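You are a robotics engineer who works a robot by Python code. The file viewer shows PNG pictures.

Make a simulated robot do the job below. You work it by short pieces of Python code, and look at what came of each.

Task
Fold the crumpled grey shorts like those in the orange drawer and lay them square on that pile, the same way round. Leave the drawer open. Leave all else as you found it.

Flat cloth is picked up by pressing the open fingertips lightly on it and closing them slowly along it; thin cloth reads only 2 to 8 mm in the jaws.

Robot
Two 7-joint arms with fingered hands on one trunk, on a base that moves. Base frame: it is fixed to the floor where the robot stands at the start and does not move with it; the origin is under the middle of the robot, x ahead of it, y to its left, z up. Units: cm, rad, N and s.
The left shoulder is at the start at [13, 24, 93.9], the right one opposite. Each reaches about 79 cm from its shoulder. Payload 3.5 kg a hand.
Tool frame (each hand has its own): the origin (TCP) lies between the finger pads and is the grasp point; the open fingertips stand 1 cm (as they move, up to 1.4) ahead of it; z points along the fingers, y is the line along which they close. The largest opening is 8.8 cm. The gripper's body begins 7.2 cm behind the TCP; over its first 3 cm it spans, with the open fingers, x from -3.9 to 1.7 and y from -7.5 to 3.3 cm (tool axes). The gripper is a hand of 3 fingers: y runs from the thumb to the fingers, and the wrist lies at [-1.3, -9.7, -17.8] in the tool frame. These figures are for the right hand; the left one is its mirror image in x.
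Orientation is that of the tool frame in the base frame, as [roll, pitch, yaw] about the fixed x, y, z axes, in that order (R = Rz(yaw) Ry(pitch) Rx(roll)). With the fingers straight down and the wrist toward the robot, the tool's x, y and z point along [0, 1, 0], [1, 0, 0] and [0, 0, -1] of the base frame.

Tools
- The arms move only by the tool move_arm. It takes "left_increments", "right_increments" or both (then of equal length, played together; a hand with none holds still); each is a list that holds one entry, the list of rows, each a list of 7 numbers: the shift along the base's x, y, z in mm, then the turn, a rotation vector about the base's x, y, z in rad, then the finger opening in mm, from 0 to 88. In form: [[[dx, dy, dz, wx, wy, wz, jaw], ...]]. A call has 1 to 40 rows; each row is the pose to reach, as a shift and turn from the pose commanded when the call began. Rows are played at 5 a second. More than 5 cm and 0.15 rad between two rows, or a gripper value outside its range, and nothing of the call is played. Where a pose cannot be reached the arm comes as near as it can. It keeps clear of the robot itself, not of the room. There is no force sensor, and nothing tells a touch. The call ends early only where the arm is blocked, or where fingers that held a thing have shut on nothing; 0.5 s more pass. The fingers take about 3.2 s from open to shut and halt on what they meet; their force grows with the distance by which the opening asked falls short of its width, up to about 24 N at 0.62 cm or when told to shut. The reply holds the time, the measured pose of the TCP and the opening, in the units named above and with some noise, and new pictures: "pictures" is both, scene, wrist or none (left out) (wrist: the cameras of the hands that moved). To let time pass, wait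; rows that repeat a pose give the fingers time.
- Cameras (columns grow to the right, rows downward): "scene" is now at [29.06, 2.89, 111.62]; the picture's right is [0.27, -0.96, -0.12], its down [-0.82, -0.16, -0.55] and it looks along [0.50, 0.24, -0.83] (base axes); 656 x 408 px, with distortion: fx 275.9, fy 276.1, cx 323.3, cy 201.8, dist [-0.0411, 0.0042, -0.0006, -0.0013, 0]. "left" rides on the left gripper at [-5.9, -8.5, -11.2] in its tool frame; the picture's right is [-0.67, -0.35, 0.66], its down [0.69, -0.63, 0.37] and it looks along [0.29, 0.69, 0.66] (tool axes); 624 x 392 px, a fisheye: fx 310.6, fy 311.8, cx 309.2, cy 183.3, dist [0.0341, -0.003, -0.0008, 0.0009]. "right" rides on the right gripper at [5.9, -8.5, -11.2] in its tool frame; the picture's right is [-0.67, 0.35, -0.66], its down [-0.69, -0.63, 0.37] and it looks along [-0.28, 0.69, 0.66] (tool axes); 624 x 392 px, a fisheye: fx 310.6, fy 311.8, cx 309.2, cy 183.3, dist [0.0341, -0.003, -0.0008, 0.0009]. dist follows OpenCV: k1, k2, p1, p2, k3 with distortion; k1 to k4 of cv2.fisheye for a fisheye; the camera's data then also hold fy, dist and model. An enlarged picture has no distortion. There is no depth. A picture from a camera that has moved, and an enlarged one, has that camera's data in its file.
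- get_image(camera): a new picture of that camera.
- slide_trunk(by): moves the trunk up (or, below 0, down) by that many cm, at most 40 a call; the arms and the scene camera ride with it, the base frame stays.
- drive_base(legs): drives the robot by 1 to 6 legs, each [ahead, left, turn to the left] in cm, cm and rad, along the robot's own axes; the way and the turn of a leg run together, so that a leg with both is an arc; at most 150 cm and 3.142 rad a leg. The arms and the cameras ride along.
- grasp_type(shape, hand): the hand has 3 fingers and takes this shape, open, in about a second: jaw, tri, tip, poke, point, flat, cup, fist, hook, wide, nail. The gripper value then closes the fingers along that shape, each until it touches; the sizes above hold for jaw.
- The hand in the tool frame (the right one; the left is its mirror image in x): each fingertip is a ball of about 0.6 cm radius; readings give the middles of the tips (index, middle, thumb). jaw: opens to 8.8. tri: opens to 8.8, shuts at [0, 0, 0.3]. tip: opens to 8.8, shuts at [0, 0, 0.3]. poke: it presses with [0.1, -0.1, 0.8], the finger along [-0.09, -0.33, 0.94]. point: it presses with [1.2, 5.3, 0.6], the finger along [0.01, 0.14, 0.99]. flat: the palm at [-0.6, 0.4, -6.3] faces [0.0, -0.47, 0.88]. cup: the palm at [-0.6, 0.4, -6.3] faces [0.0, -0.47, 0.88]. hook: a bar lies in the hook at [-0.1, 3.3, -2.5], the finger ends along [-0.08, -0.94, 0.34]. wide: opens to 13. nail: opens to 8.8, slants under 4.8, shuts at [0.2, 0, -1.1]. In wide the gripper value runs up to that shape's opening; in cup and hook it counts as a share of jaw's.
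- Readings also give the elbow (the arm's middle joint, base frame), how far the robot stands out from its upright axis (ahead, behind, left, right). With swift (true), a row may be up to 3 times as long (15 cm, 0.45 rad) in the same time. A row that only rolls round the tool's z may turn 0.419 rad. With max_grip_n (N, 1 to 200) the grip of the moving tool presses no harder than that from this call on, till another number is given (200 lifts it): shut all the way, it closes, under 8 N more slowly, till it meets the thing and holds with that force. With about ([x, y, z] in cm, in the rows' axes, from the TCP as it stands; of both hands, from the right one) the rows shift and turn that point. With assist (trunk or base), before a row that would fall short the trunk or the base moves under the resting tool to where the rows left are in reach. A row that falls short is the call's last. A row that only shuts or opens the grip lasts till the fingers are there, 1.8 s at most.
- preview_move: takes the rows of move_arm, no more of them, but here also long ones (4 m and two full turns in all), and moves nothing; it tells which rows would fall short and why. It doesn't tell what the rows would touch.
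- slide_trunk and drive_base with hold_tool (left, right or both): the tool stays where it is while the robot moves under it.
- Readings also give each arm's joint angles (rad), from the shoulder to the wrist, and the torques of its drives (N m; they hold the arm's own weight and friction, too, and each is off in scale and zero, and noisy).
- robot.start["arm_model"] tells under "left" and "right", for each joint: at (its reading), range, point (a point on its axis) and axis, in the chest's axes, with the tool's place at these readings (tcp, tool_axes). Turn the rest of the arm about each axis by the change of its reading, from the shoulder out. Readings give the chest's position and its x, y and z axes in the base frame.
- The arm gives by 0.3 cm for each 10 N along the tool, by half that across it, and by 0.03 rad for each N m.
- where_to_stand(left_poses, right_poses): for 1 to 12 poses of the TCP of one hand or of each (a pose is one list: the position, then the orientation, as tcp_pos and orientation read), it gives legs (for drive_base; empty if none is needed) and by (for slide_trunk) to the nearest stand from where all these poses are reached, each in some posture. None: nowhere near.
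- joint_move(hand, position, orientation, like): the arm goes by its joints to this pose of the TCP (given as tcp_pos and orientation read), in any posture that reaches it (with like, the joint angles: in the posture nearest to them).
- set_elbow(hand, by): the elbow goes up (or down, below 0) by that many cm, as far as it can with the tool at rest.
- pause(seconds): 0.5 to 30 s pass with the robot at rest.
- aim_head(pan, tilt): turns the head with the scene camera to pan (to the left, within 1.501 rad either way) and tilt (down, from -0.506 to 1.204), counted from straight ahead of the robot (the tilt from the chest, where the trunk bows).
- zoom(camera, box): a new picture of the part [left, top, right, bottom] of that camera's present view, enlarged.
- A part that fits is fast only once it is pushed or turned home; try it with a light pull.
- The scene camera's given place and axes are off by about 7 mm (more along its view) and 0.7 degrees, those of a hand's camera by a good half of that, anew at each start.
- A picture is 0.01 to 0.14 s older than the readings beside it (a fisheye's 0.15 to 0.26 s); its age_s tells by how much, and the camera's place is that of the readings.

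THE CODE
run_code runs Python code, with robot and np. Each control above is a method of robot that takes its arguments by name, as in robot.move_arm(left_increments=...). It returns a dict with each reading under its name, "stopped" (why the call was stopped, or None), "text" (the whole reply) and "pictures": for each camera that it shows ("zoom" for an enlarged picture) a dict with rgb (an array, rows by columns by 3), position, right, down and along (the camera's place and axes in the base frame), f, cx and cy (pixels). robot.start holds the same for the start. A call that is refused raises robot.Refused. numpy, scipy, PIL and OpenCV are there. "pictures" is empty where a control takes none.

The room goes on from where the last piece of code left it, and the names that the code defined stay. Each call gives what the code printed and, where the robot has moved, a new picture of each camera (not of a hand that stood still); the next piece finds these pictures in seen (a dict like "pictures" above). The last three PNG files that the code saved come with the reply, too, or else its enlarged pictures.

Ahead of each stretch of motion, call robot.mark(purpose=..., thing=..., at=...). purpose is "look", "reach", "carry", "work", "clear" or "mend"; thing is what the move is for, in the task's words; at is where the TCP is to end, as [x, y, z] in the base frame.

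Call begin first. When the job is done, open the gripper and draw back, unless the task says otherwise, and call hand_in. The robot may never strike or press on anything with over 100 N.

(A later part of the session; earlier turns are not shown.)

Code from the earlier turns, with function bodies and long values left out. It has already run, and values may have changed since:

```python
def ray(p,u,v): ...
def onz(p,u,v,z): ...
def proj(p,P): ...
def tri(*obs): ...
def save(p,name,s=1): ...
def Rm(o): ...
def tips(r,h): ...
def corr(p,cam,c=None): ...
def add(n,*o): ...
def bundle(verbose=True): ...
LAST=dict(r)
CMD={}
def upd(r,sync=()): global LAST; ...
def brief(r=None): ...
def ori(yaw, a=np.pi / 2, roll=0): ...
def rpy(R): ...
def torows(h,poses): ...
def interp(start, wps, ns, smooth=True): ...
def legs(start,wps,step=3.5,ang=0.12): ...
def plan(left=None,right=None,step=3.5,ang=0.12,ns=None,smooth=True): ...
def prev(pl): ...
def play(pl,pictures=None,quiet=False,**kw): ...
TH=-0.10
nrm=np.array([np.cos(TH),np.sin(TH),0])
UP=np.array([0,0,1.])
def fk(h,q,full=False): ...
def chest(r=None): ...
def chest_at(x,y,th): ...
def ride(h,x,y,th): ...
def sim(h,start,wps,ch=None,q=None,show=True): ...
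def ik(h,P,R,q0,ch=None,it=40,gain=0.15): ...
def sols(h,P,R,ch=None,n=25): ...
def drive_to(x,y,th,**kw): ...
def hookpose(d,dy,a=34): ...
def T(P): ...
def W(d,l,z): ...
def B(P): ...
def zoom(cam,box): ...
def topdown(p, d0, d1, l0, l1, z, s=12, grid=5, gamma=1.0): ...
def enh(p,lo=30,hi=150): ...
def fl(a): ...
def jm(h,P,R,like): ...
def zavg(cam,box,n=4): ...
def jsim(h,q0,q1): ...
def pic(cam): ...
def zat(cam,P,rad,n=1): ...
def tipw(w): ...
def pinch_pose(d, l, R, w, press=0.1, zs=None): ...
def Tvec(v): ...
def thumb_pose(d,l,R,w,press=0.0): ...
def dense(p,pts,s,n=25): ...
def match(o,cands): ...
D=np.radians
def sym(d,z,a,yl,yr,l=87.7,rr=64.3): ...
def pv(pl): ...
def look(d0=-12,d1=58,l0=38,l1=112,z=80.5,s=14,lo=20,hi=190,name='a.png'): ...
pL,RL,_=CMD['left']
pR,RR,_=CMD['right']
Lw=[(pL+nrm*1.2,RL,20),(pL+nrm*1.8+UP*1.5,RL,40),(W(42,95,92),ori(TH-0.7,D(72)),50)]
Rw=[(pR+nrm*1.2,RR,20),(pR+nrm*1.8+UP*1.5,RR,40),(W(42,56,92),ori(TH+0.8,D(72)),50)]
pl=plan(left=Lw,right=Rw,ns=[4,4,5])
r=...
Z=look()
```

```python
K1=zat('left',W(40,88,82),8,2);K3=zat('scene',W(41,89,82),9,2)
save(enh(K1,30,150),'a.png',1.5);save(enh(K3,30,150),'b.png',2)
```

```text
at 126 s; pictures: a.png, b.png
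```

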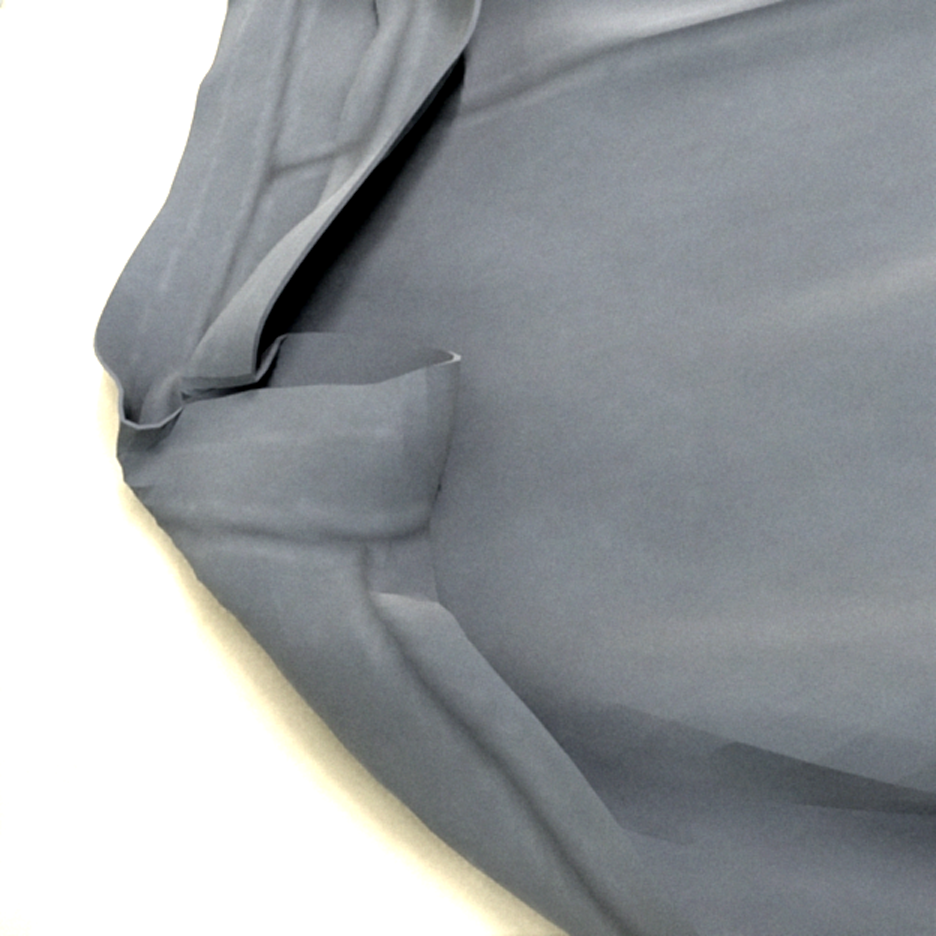

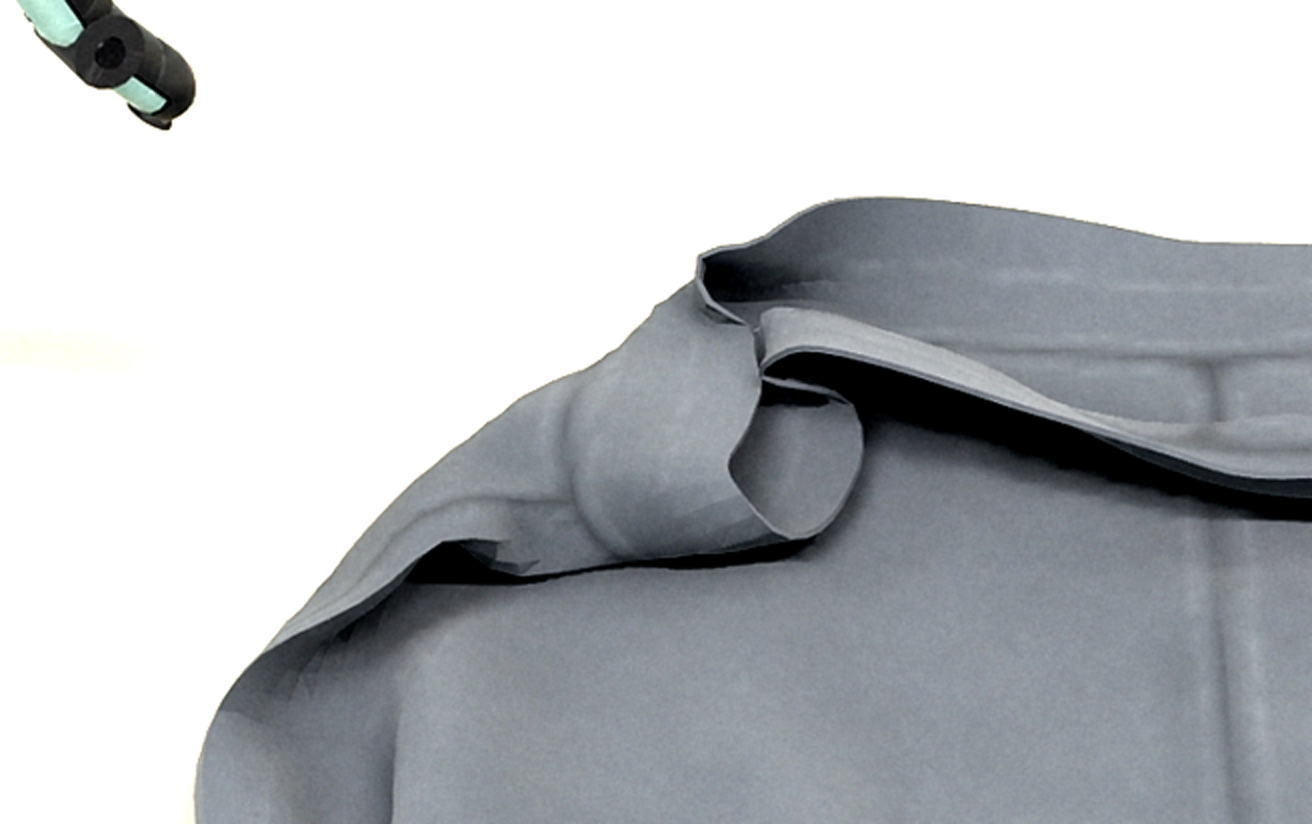

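```python
K2=zat('right',W(46,63,82),8,2);K4=zat('scene',W(45,64,82),9,2)
save(enh(K2,30,150),'a.png',1.5);save(enh(K4,30,150),'b.png',2)
```

```text
at 126 s; pictures: a.png, b.png
```

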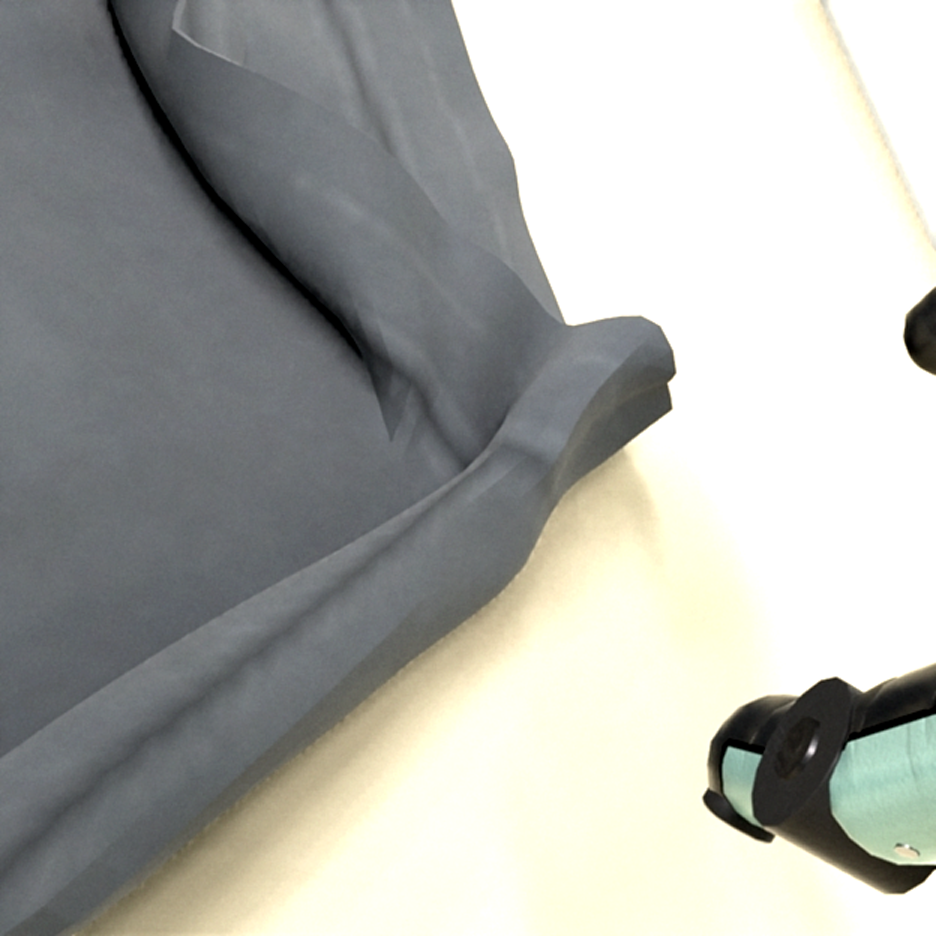

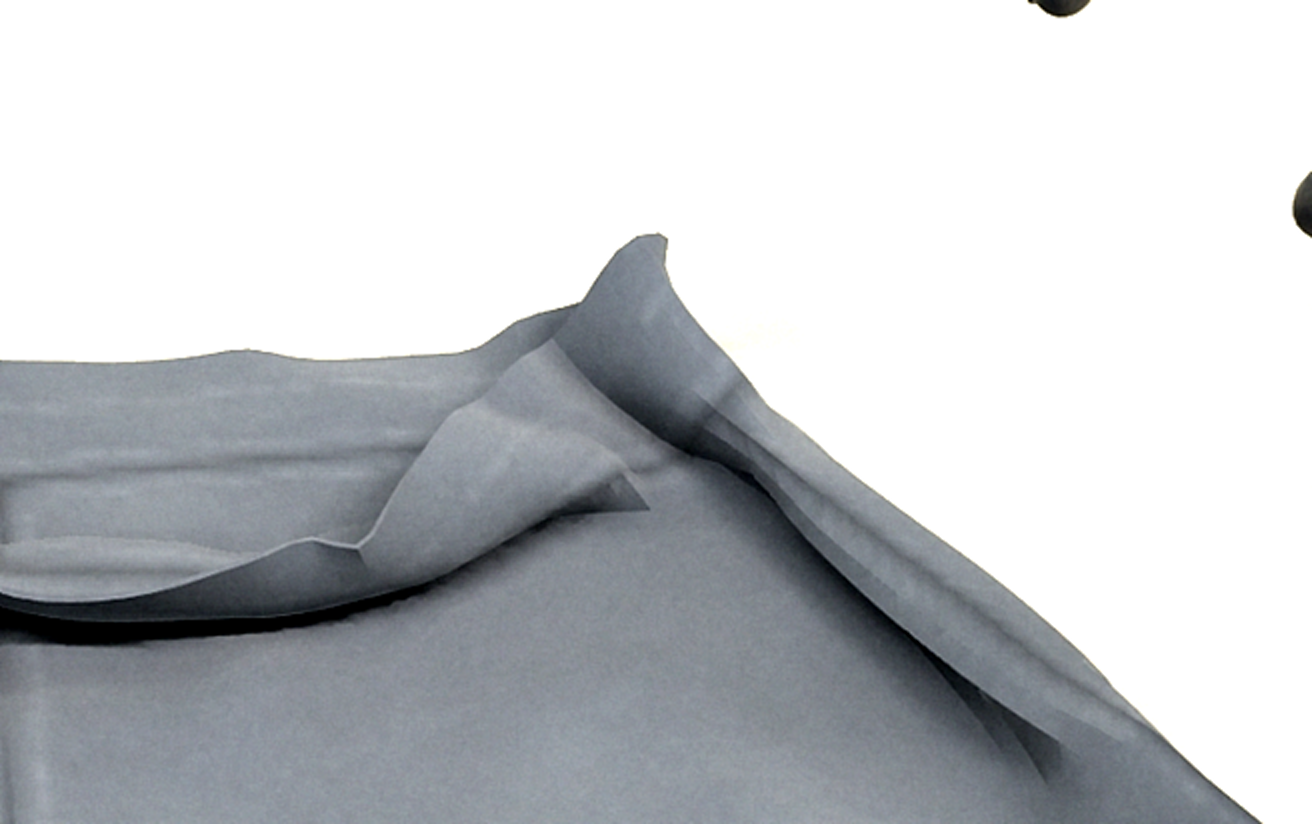

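```python
for n,a,b in [('L seam@dark',(365,542),(578,503)),('L loop near',(460,358),(785,537)),('L loop top',(385,381),(730,465)),('L loop right',(285,335),(852,405)),('L far kink',(122,420),(700,260)),('L edge',(185,403),(757,330)),('L seam bend',(375,597),(460,500)),('centre',(270,175),(1208,362))]:
    X,e=tri((K1,a[0]/1.5,a[1]/1.5),(K3,b[0]/2,b[1]/2));print(n,T(X),e)
for n,a,b in [('R top',(645,318),(655,235)),('R seam@dark',(510,445),(730,415)),('R kink',(175,30),(358,545)),('R base',(392,440),(648,508))]:
    X,e=tri((K2,a[0]/1.5,a[1]/1.5),(K4,b[0]/2,b[1]/2));print(n,T(X),e)
Ls=dense(K4,[(730,415),(800,480),(900,570),(1000,650),(1100,720)],2)
for u,v in[(400,535),(250,660),(100,800)]:
    X,e=match((K2,u/1.5,v/1.5),Ls);print('seam',T(X),round(e,2))
for z in(80.5,81.5,82.5):print(z,[T(onz(K2,u/1.5,v/1.5,z)) for u,v in[(672,408),(675,372),(565,490),(515,575),(567,325)]])
```

```text
L seam@dark [39.17 90.5  81.36] [0.08, 0.08]
L loop near [37.93 86.09 81.64] [0.11, 0.11]
L loop top [38.87 87.19 82.61] [0.06, 0.06]
L loop right [42.18 85.07 81.49] [0.14, 0.14]
L far kink [45.31 88.42 82.73] [0.16, 0.16]
L edge [44.4  87.26 81.65] [0.16, 0.16]
L seam bend [37.8  92.3  82.85] [0.29, 0.29]
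centre [45.26 77.66 80.17] [0.14, 0.14]
R top [46.95 64.16 84.92] [0.01, 0.01]
R seam@dark [44.86 62.45 82.43] [0.24, 0.24]
R kink [39.91 70.38 82.87] [0.03, 0.03]
R base [44.28 63.84 80.3 ] [0.07, 0.07]
seam [42.78 60.95 81.98] 0.01
seam [40.01 58.99 81.78] 0.0
seam [37.86 57.28 81.67] 0.04
80.5 [array([52.05, 65.29, 80.5 ]), array([52.58, 66.38, 80.5 ]), array([48.03, 62.87, 80.5 ]), array([46.19, 60.93, 80.5 ]), array([49.5 , 67.26, 80.5 ])]
81.5 [array([50.88, 64.58, 81.5 ]), array([51.38, 65.61, 81.5 ]), array([47.06, 62.28, 81.5 ]), array([45.32, 60.44, 81.5 ]), array([48.46, 66.45, 81.5 ])]
82.5 [array([49.71, 63.86, 82.5 ]), array([50.19, 64.84, 82.5 ]), array([46.1 , 61.68, 82.5 ]), array([44.45, 59.94, 82.5 ]), array([47.42, 65.63, 82.5 ])]
at 126 s; pictures: none, as the robot has not moved
```

```python
RL=ori(TH-0.05,D(86));RR=ori(TH-0.35,D(72))
PL=W(39.5,88.3,81.8);PR=W(47.3,63.6,83.1)
robot.mark(purpose="reach",thing="waistband corners of the grey shorts",at=fl(PL))
r=upd(robot.slide_trunk(by=-8,hold_tool='both'),('left','right'));brief(r)
Lw=[(PL+UP*6,RL,44),(PL,RL,44)];Rw=[(PR+UP*6.5,RR,52),(PR,RR,52)]
pl=plan(left=Lw,right=Rw,ns=[10,5])
if pv(pl):
    r=play(pl)
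    K1=zat('left',PL,6);K2=zat('right',PR,6);save(enh(K1,10,170),'a.png',1.3);save(enh(K2,10,170),'b.png',1.3)
```

```text
t 127.5 stopped None
left [108.77, 73.87, 91.9] [2.833, 0.002, 0.771] w 4.84 q [1.566, 1.028, -0.75, 1.312, 1.831, -1.11, 0.141] elb [75.7, 99.9, 97.7]
right [104.77, 34.9, 92.21] [2.824, 0.0, 2.267] w 4.84 q [1.581, 1.134, -0.827, 1.267, 2.075, -1.08, -0.098] elb [66.9, 17.0, 99.2]
base [33.85, 62.52, -0.085] trunk [-8.6, 36.8] chest [41.69, 62.05, 99.21] out [78.0, 26.0, 48.0, 50.0]
['every row is in reach']
t 131.6 stopped None
left [105.73, 67.48, 81.63] [3.075, -0.002, 1.417] w 4.44 q [1.672, 0.841, -1.112, 1.47, 1.314, -1.44, 1.408] elb [78.2, 93.9, 97.4]
right [111.02, 42.22, 82.93] [2.829, -0.003, 1.129] w 5.1 q [1.768, 0.686, -1.25, 1.178, 1.03, -1.51, 1.827] elb [74.3, 29.3, 98.1]
base [33.85, 62.52, -0.085] trunk [-8.6, 36.8] chest [41.68, 62.08, 99.31] out [83.0, 26.0, 42.0, 36.0]
at 132 s; pictures: scene, right, left, a.png, b.png
```

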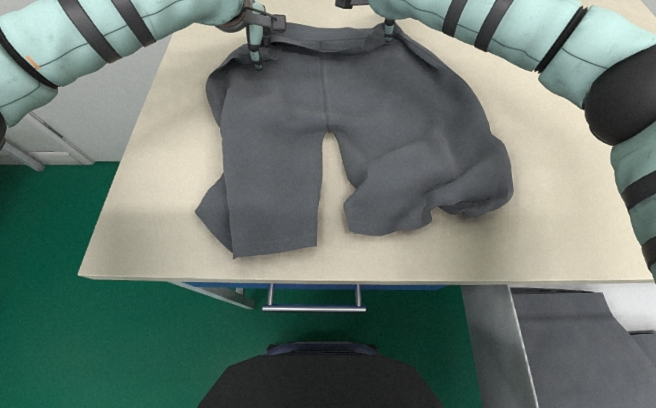

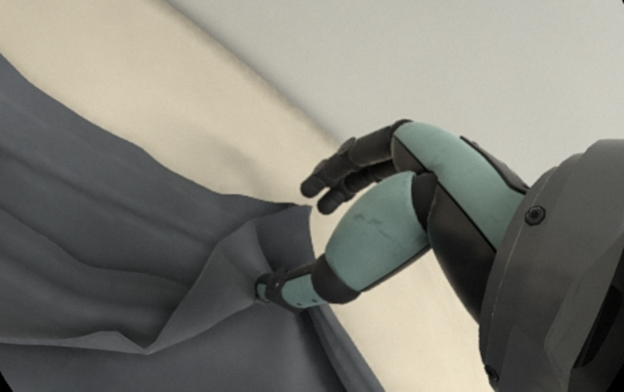

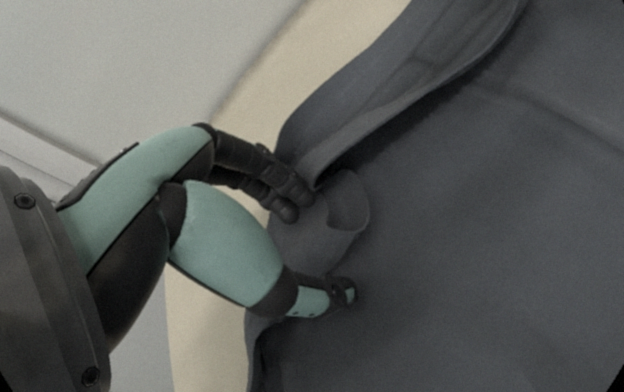

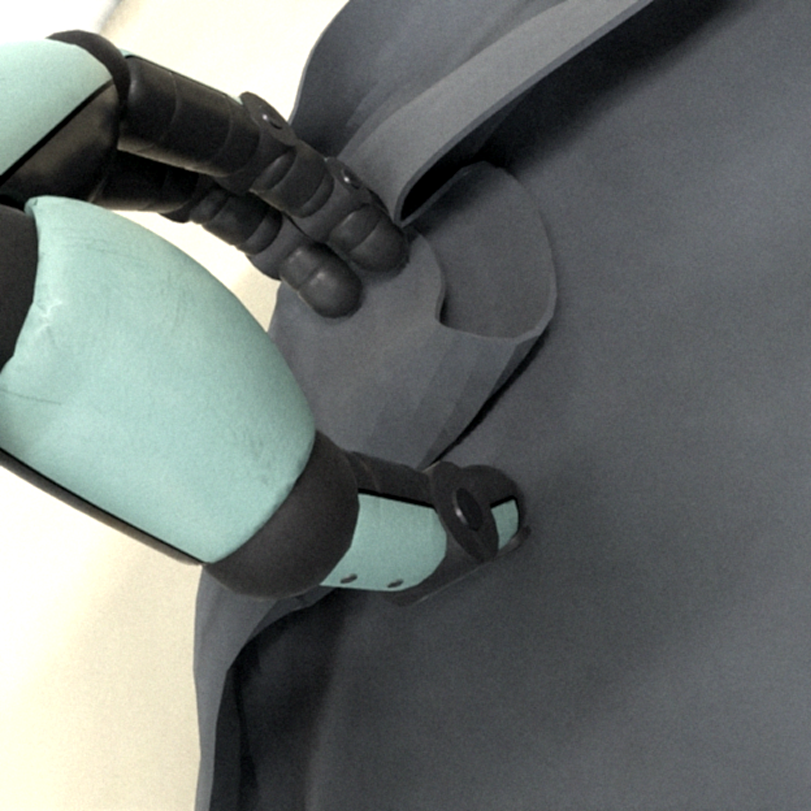

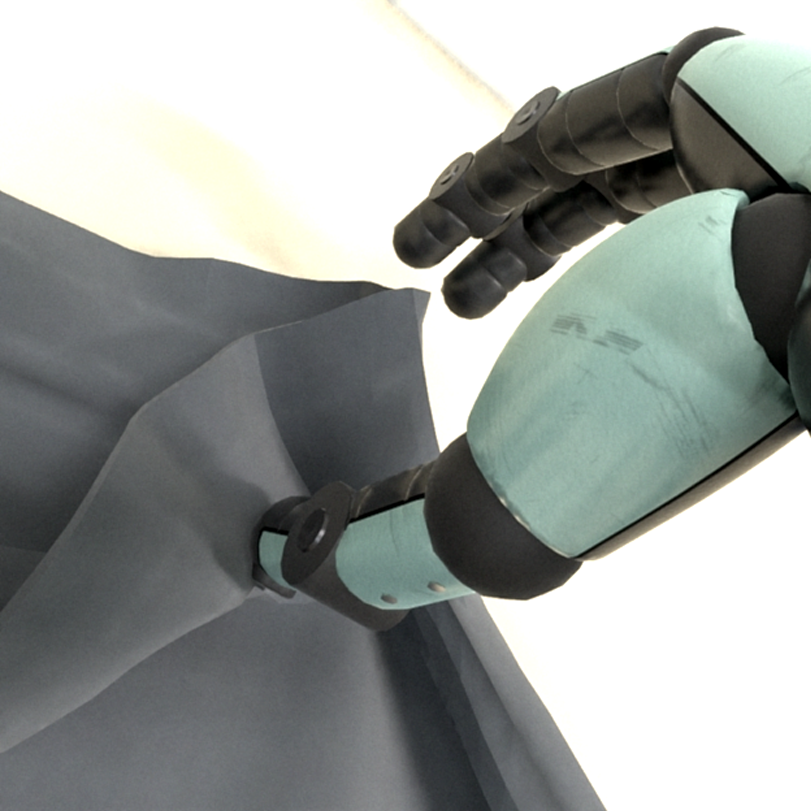

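```python
K4=zoom('scene',[355,0,435,70]);save(enh(K4,10,190),'a.png',2)
K5=zoom('left',[420,0,624,110]);save(enh(K5,10,190),'b.png',1.5)
for z in(81,82,83,84,85):print(z,T(onz(K2,430/1.3,292/1.3,z)),T(onz(K2,252/1.3,335/1.3,z)),T(onz(K2,440/1.3,450/1.3,z)))
print([T(x) for x in tips(LAST,'right')],[T(x) for x in tips(LAST,'left')])
```

```text
81 [52.79 59.9  81.  ] [48.58 65.29 81.  ] [48.18 60.32 81.  ]
82 [51.33 61.22 82.  ] [47.52 66.09 82.  ] [47.17 61.61 82.  ]
83 [49.86 62.55 83.  ] [46.47 66.88 83.  ] [46.16 62.89 83.  ]
84 [48.39 63.87 84.  ] [45.42 67.68 84.  ] [45.14 64.17 84.  ]
85 [46.93 65.2  85.  ] [44.37 68.47 85.  ] [44.13 65.46 85.  ]
[array([50.39, 63.14, 83.66]), array([50.  , 61.69, 83.59]), array([44.55, 64.84, 81.75])] [array([42.43, 87.66, 81.5 ]), array([42.45, 89.08, 81.49]), array([36.67, 88.45, 81.25])]
at 136 s; pictures: a.png, b.png
```

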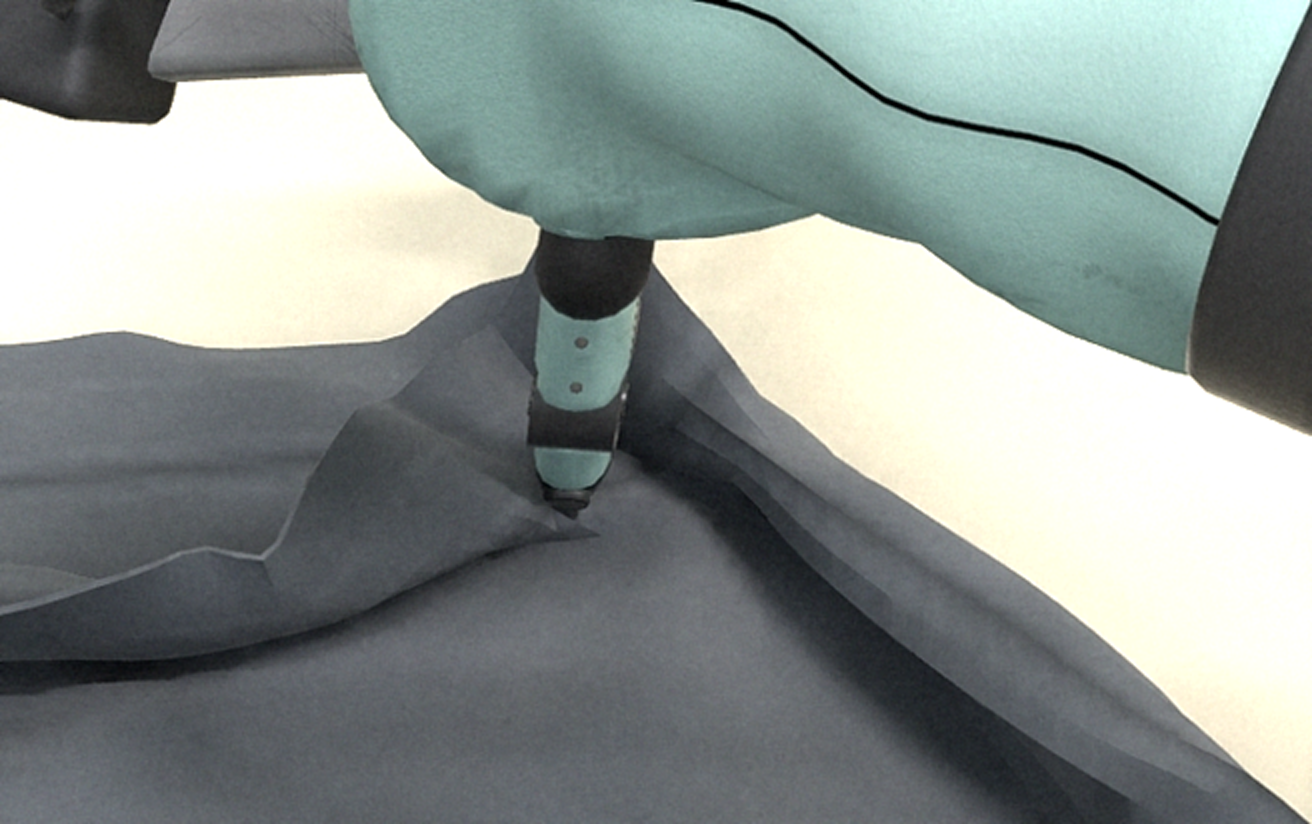

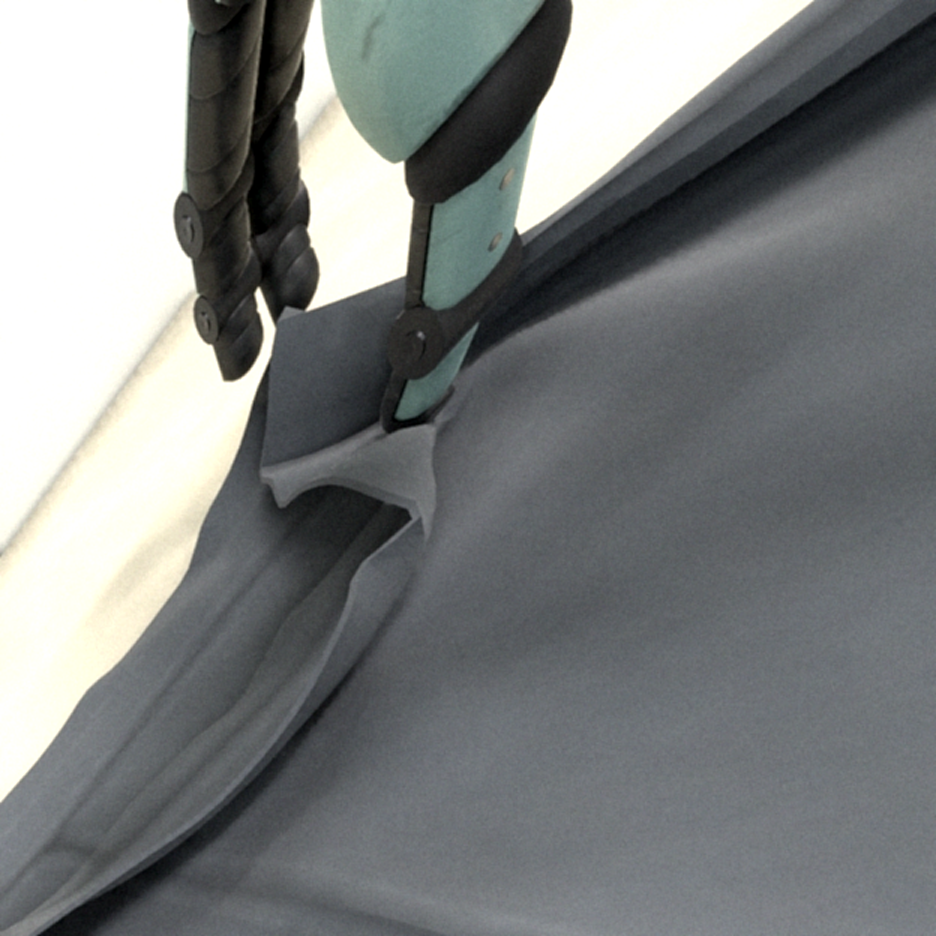

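```python
robot.mark(purpose="work",thing="waistband corners of the grey shorts",at=fl(PL))
PL2=W(39.4,88.4,81.85);PR2=W(46.3,63.8,83.2)
n=12
pl={'left':[(PL+(PL2-PL)*min(1,(i+1)/8),RL,max(0,44-4*(i+1))) for i in range(n)],'right':[(PR+(PR2-PR)*min(1,(i+1)/8),RR,max(0,52-4.75*(i+1))) for i in range(n)]}
r=play(pl);print(r['left_fingertips'],r['right_fingertips'])
K1=zat('left',PL,6);K2=zat('right',PR,6);save(enh(K1,10,170),'a.png',1.3);save(enh(K2,10,170),'b.png',1.3)
```

```text
t 139.4 stopped None
left [105.71, 67.53, 81.72] [3.074, -0.002, 1.417] w 0.55 q [1.674, 0.845, -1.112, 1.471, 1.316, -1.443, 1.41] elb [78.2, 94.0, 97.4]
right [110.04, 42.48, 83.05] [2.829, -0.003, 1.129] w 0.79 q [1.775, 0.714, -1.271, 1.243, 1.054, -1.546, 1.878] elb [74.1, 28.6, 98.5]
base [33.85, 62.52, -0.085] trunk [-8.6, 36.8] chest [41.68, 62.08, 99.29] out [81.0, 26.0, 42.0, 37.0]
[[-1.06, 0.59, 0.22], [0.9, 0.85, 0.19], [-0.04, 0.02, -0.1]] [[0.64, 0.66, 0.21], [-0.94, 0.99, 0.2], [0.08, -0.47, 0.02]]
at 140 s; pictures: scene, right, left, a.png, b.png
```

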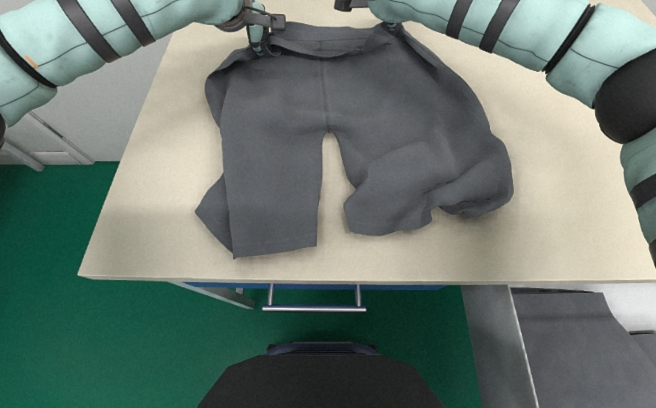

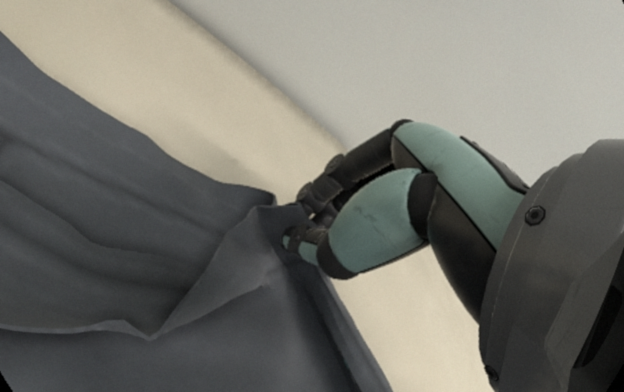

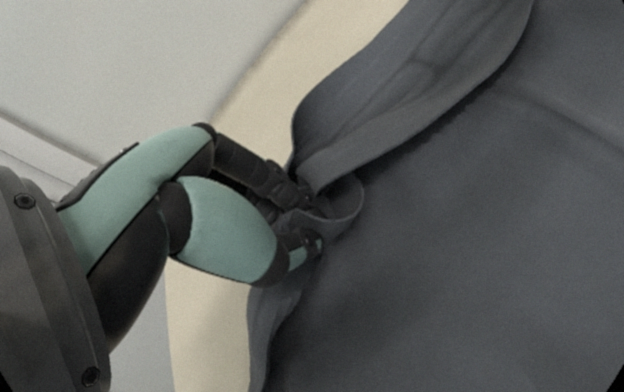

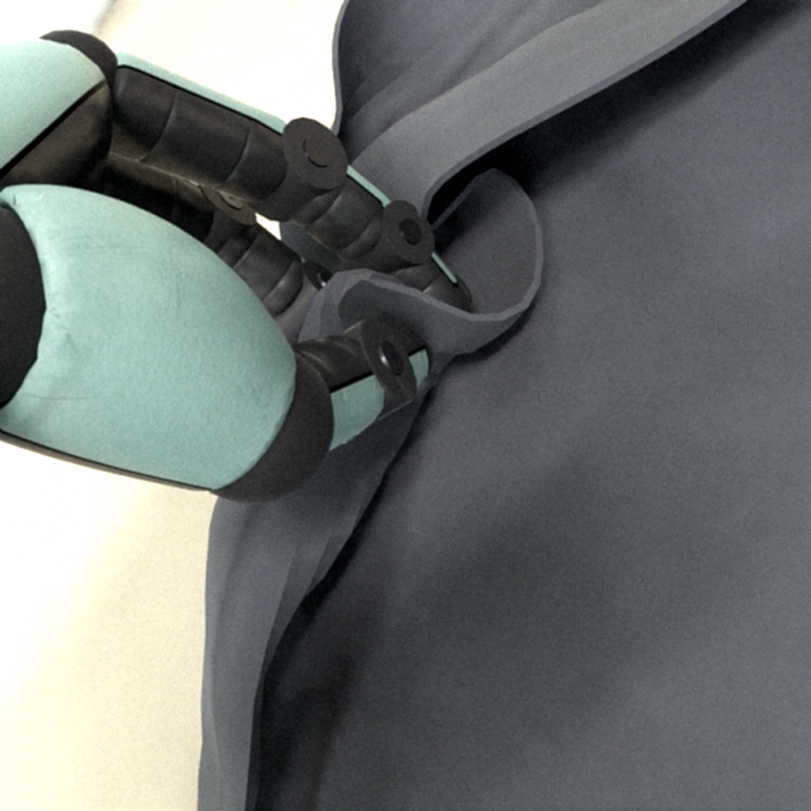

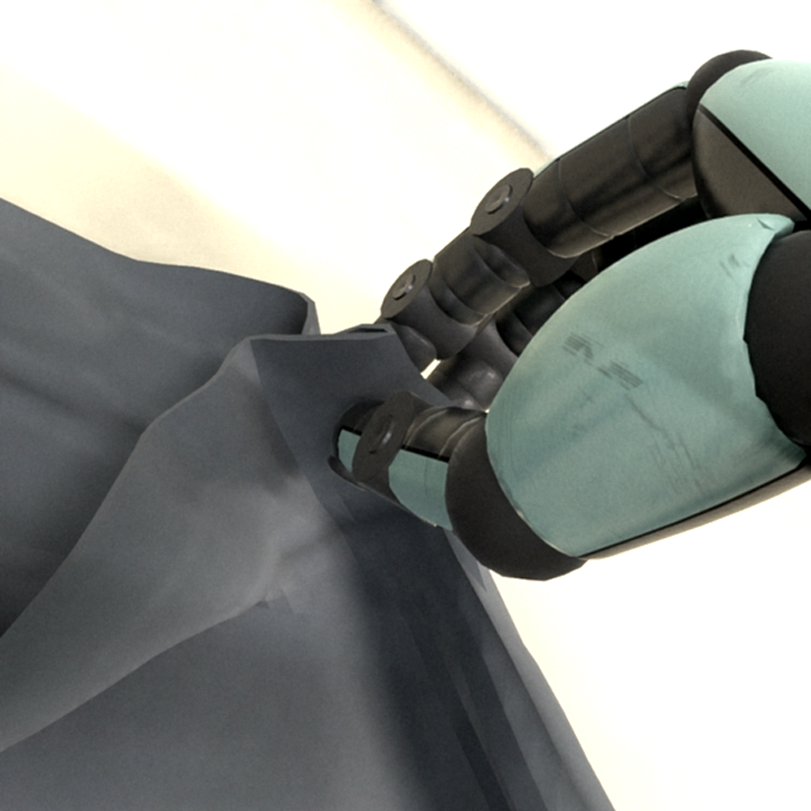

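```python
RL2=ori(TH-0.1,D(72),-0.25);RR2=ori(TH+0.05,D(68),0.2)
print(Tvec(RL2[:,2]),Tvec(RR2[:,2]))
Lw=[(W(40.5,89.5,86),RL,0),(W(45,93,89),RL2,0)];Rw=[(W(46,63,86),RR,0),(W(45.5,60,89),RR2,0)]
robot.mark(purpose="work",thing="waistband of the grey shorts",at=fl(Lw[-1][0]))
pl=plan(left=Lw,right=Rw,ns=[4,6])
if pv(pl):
    r=play(pl,max_grip_n=14);print(r['left_fingertips'],r['right_fingertips'])
    r=upd(robot.aim_head(pan=0.0,tilt=0.5))
    Z=look();save(enh(Z,20,190),'b.png',2)
```

```text
[ 0.28 -0.26 -0.92] [ 0.36  0.2  -0.91]
['every row is in reach']
t 142.8 stopped None
left [111.77, 71.57, 88.83] [2.824, 0.248, 1.372] w 0.29 q [1.611, 0.977, -0.949, 1.4, 1.23, -1.035, 1.19] elb [76.6, 98.1, 97.6]
right [108.85, 38.73, 88.93] [2.76, -0.2, 1.519] w 0.48 q [1.696, 1.065, -1.147, 1.485, 1.086, -0.988, 1.424] elb [69.0, 19.3, 100.2]
base [33.85, 62.52, -0.085] trunk [-8.6, 36.8] chest [41.72, 62.06, 99.21] out [81.0, 26.0, 46.0, 47.0]
[[-0.72, 0.83, 0.31], [1.01, 0.86, 0.3], [0.16, 0.0, 0.01]] [[0.39, 0.7, 0.29], [-0.94, 0.92, 0.28], [0.04, -0.6, 0.12]]
at 144 s; pictures: scene, right, left, a.png, b.png
```

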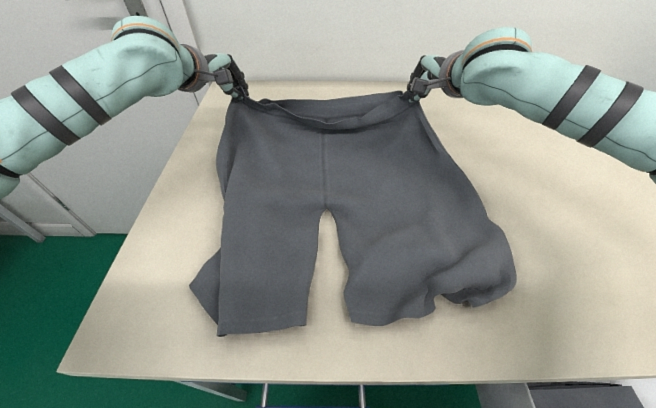

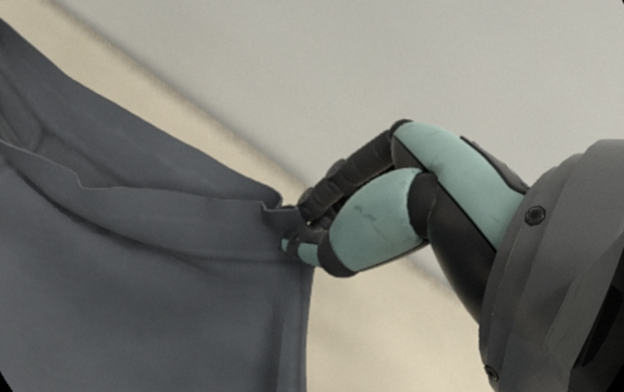

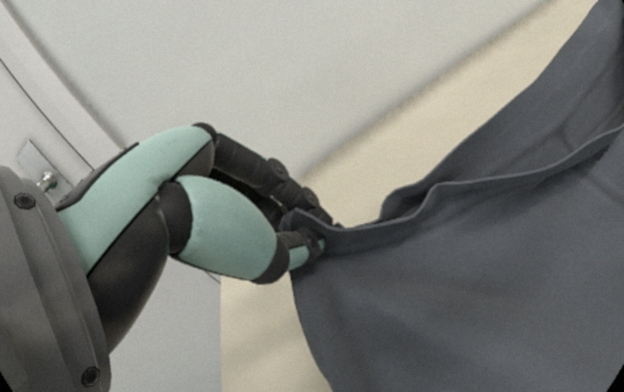

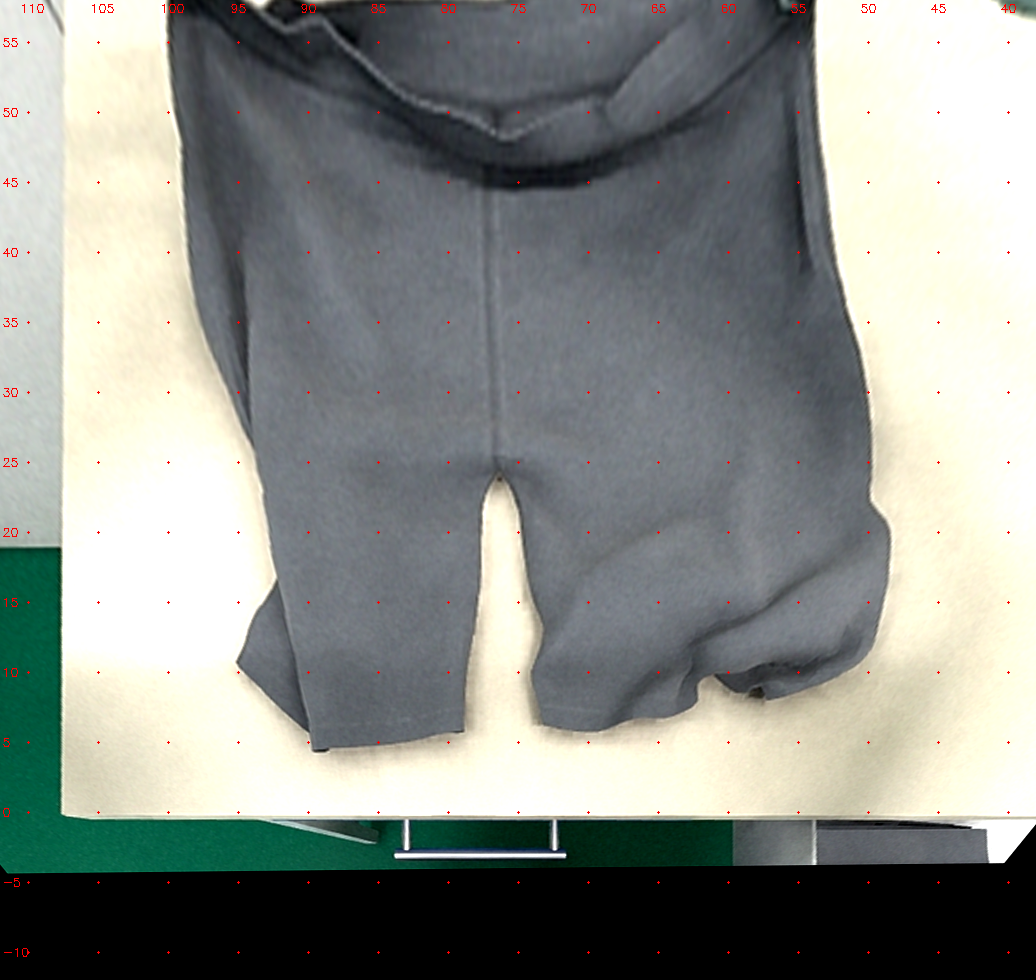

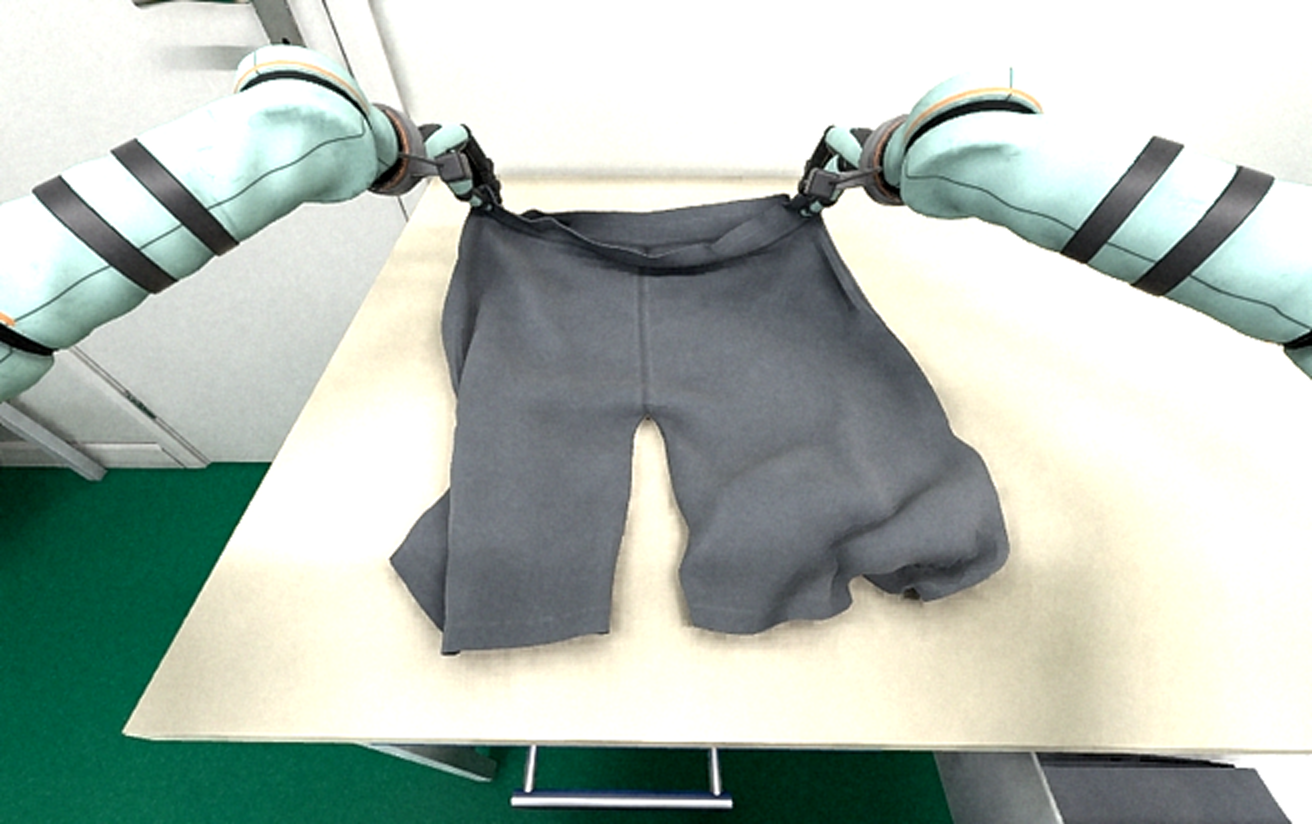

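```python
RL3=ori(TH-0.05,D(78));RR3=ori(TH+0.05,D(78));RL4=ori(TH-0.1,D(64));RR4=ori(TH+0.1,D(64))
Lw=[(W(47,94.3,86),RL3,0),(W(48.6,94.5,82.3),RL3,0)];Rw=[(W(47,58.8,86),RR3,0),(W(48.6,58.7,82.3),RR3,0)]
robot.mark(purpose="work",thing="waistband of the grey shorts",at=fl(Lw[-1][0]))
pl=plan(left=Lw,right=Rw,ns=[4,4])
if pv(pl):
    r=play(pl);print(r['left_fingertips'],r['right_fingertips'])
    Z=zoom('scene',[200,70,460,200]);save(enh(Z,20,190),'b.png',2)
```

```text
['every row is in reach']
t 146.0 stopped None
left [115.49, 72.51, 82.12] [2.934, -0.002, 1.423] w 0.26 q [1.665, 0.78, -1.056, 1.075, 1.182, -1.1, 1.025] elb [78.7, 92.4, 96.5]
right [111.85, 37.34, 82.19] [2.934, -0.007, 1.525] w 0.46 q [1.728, 0.869, -1.227, 1.134, 1.246, -1.026, 1.094] elb [72.2, 24.1, 98.7]
base [33.85, 62.52, -0.085] trunk [-8.6, 36.8] chest [41.77, 62.04, 99.21] out [84.0, 26.0, 40.0, 42.0]
[[-0.72, 0.83, 0.31], [1.01, 0.86, 0.3], [-0.03, -0.01, -0.01]] [[0.44, 0.64, 0.31], [-0.91, 0.74, 0.21], [0.04, -0.6, 0.12]]
at 146 s; pictures: scene, right, left, b.png
```

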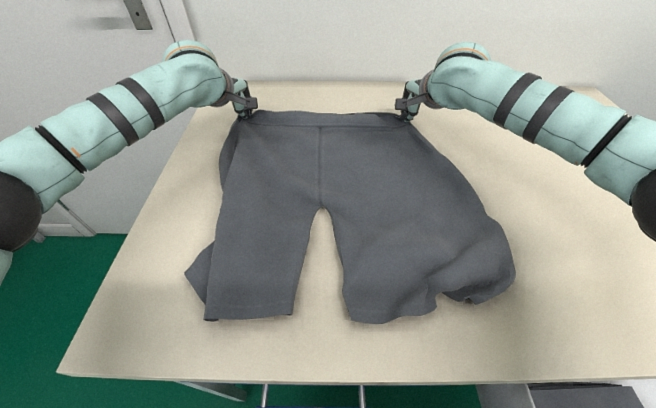

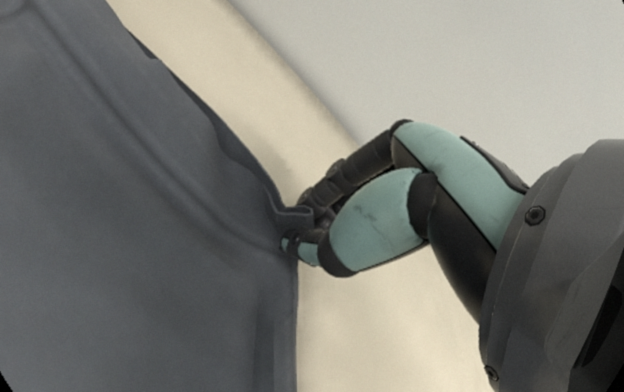

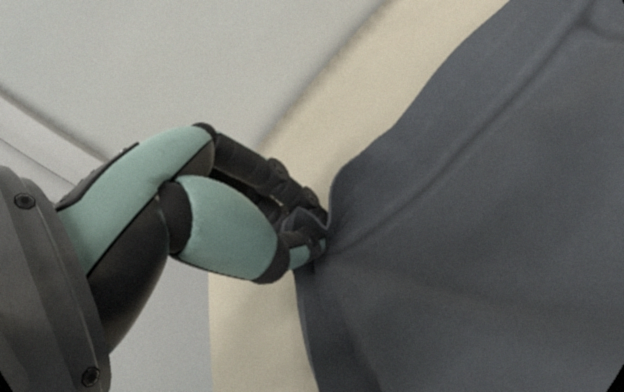

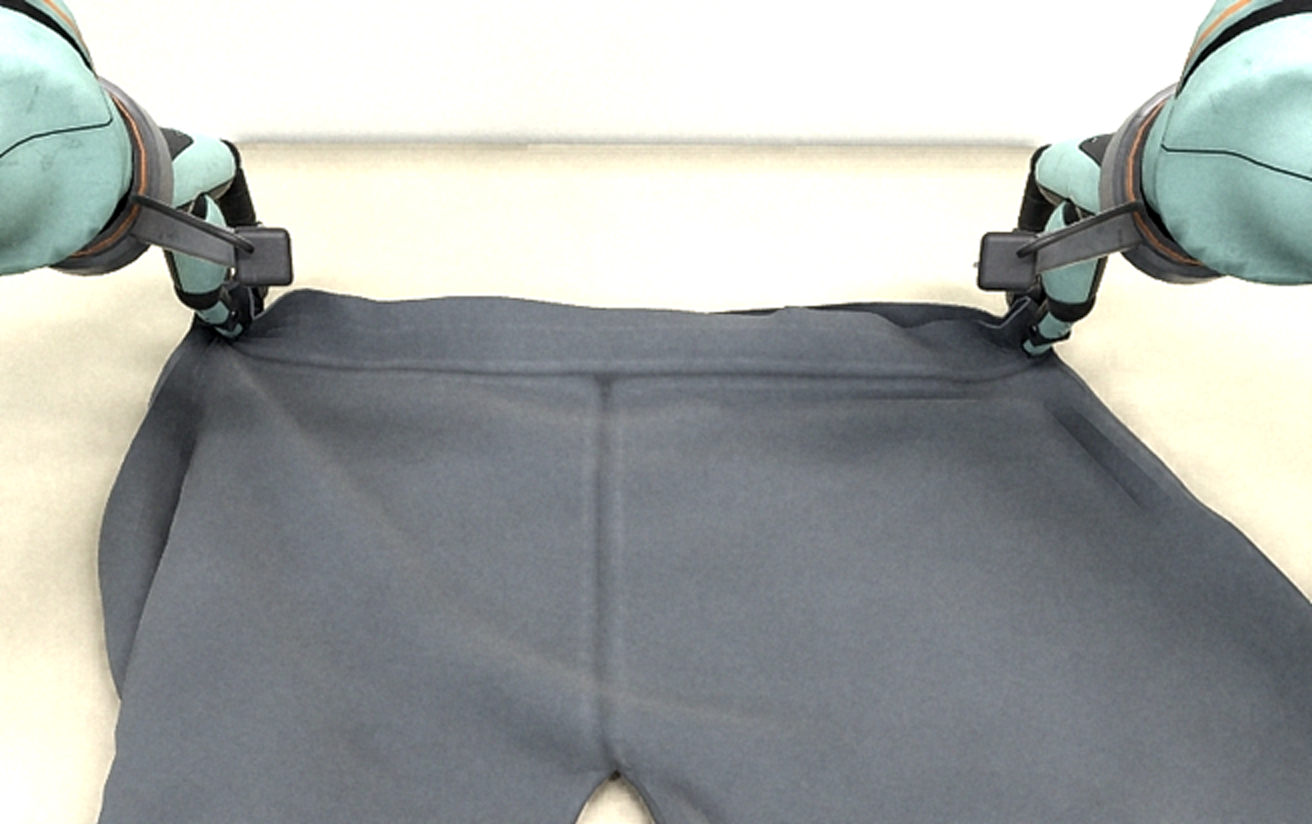

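```python
Lw=[(W(49.8,94.5,82.3),RL3,22),(W(52.3,94.5,82.5),RL4,30),(W(51,97,88),RL4,40),(W(16,103,93),ori(TH-1.2,D(82)),50)]
Rw=[(W(49.8,58.7,82.3),RR3,22),(W(52.3,58.7,82.5),RR4,30),(W(51,56,88),RR4,40),(W(16,43,93),ori(TH+1.2,D(82)),50)]
robot.mark(purpose="clear",thing="waistband of the grey shorts",at=fl(Lw[2][0]))
pl=plan(left=Lw,right=Rw,ns=[4,3,3,13])
if pv(pl):
    r=play({h:p[:10] for h,p in pl.items()},quiet=True) if False else None
    robot.mark(purpose="reach",thing="hem corners of the grey shorts",at=fl(Lw[-1][0]))
    r=play(pl)
    Z=look();save(enh(Z,20,190),'b.png',2)
```

```text
['every row is in reach']
t 151.7 stopped None
left [83.87, 84.34, 92.85] [3.005, -0.002, 0.267] w 4.86 q [1.246, 1.843, -0.672, 2.03, 2.698, -1.164, -0.412] elb [58.1, 112.8, 106.9]
right [77.76, 24.77, 92.9] [3.004, -0.005, 2.671] w 4.86 q [1.92, 2.012, -1.478, 1.92, 2.882, -1.297, -0.658] elb [44.7, 9.4, 108.4]
base [33.85, 62.52, -0.085] trunk [-8.6, 36.8] chest [41.51, 62.06, 99.24] out [52.0, 26.0, 59.0, 59.0]
at 152 s; pictures: scene, right, left, a.png, b.png
```

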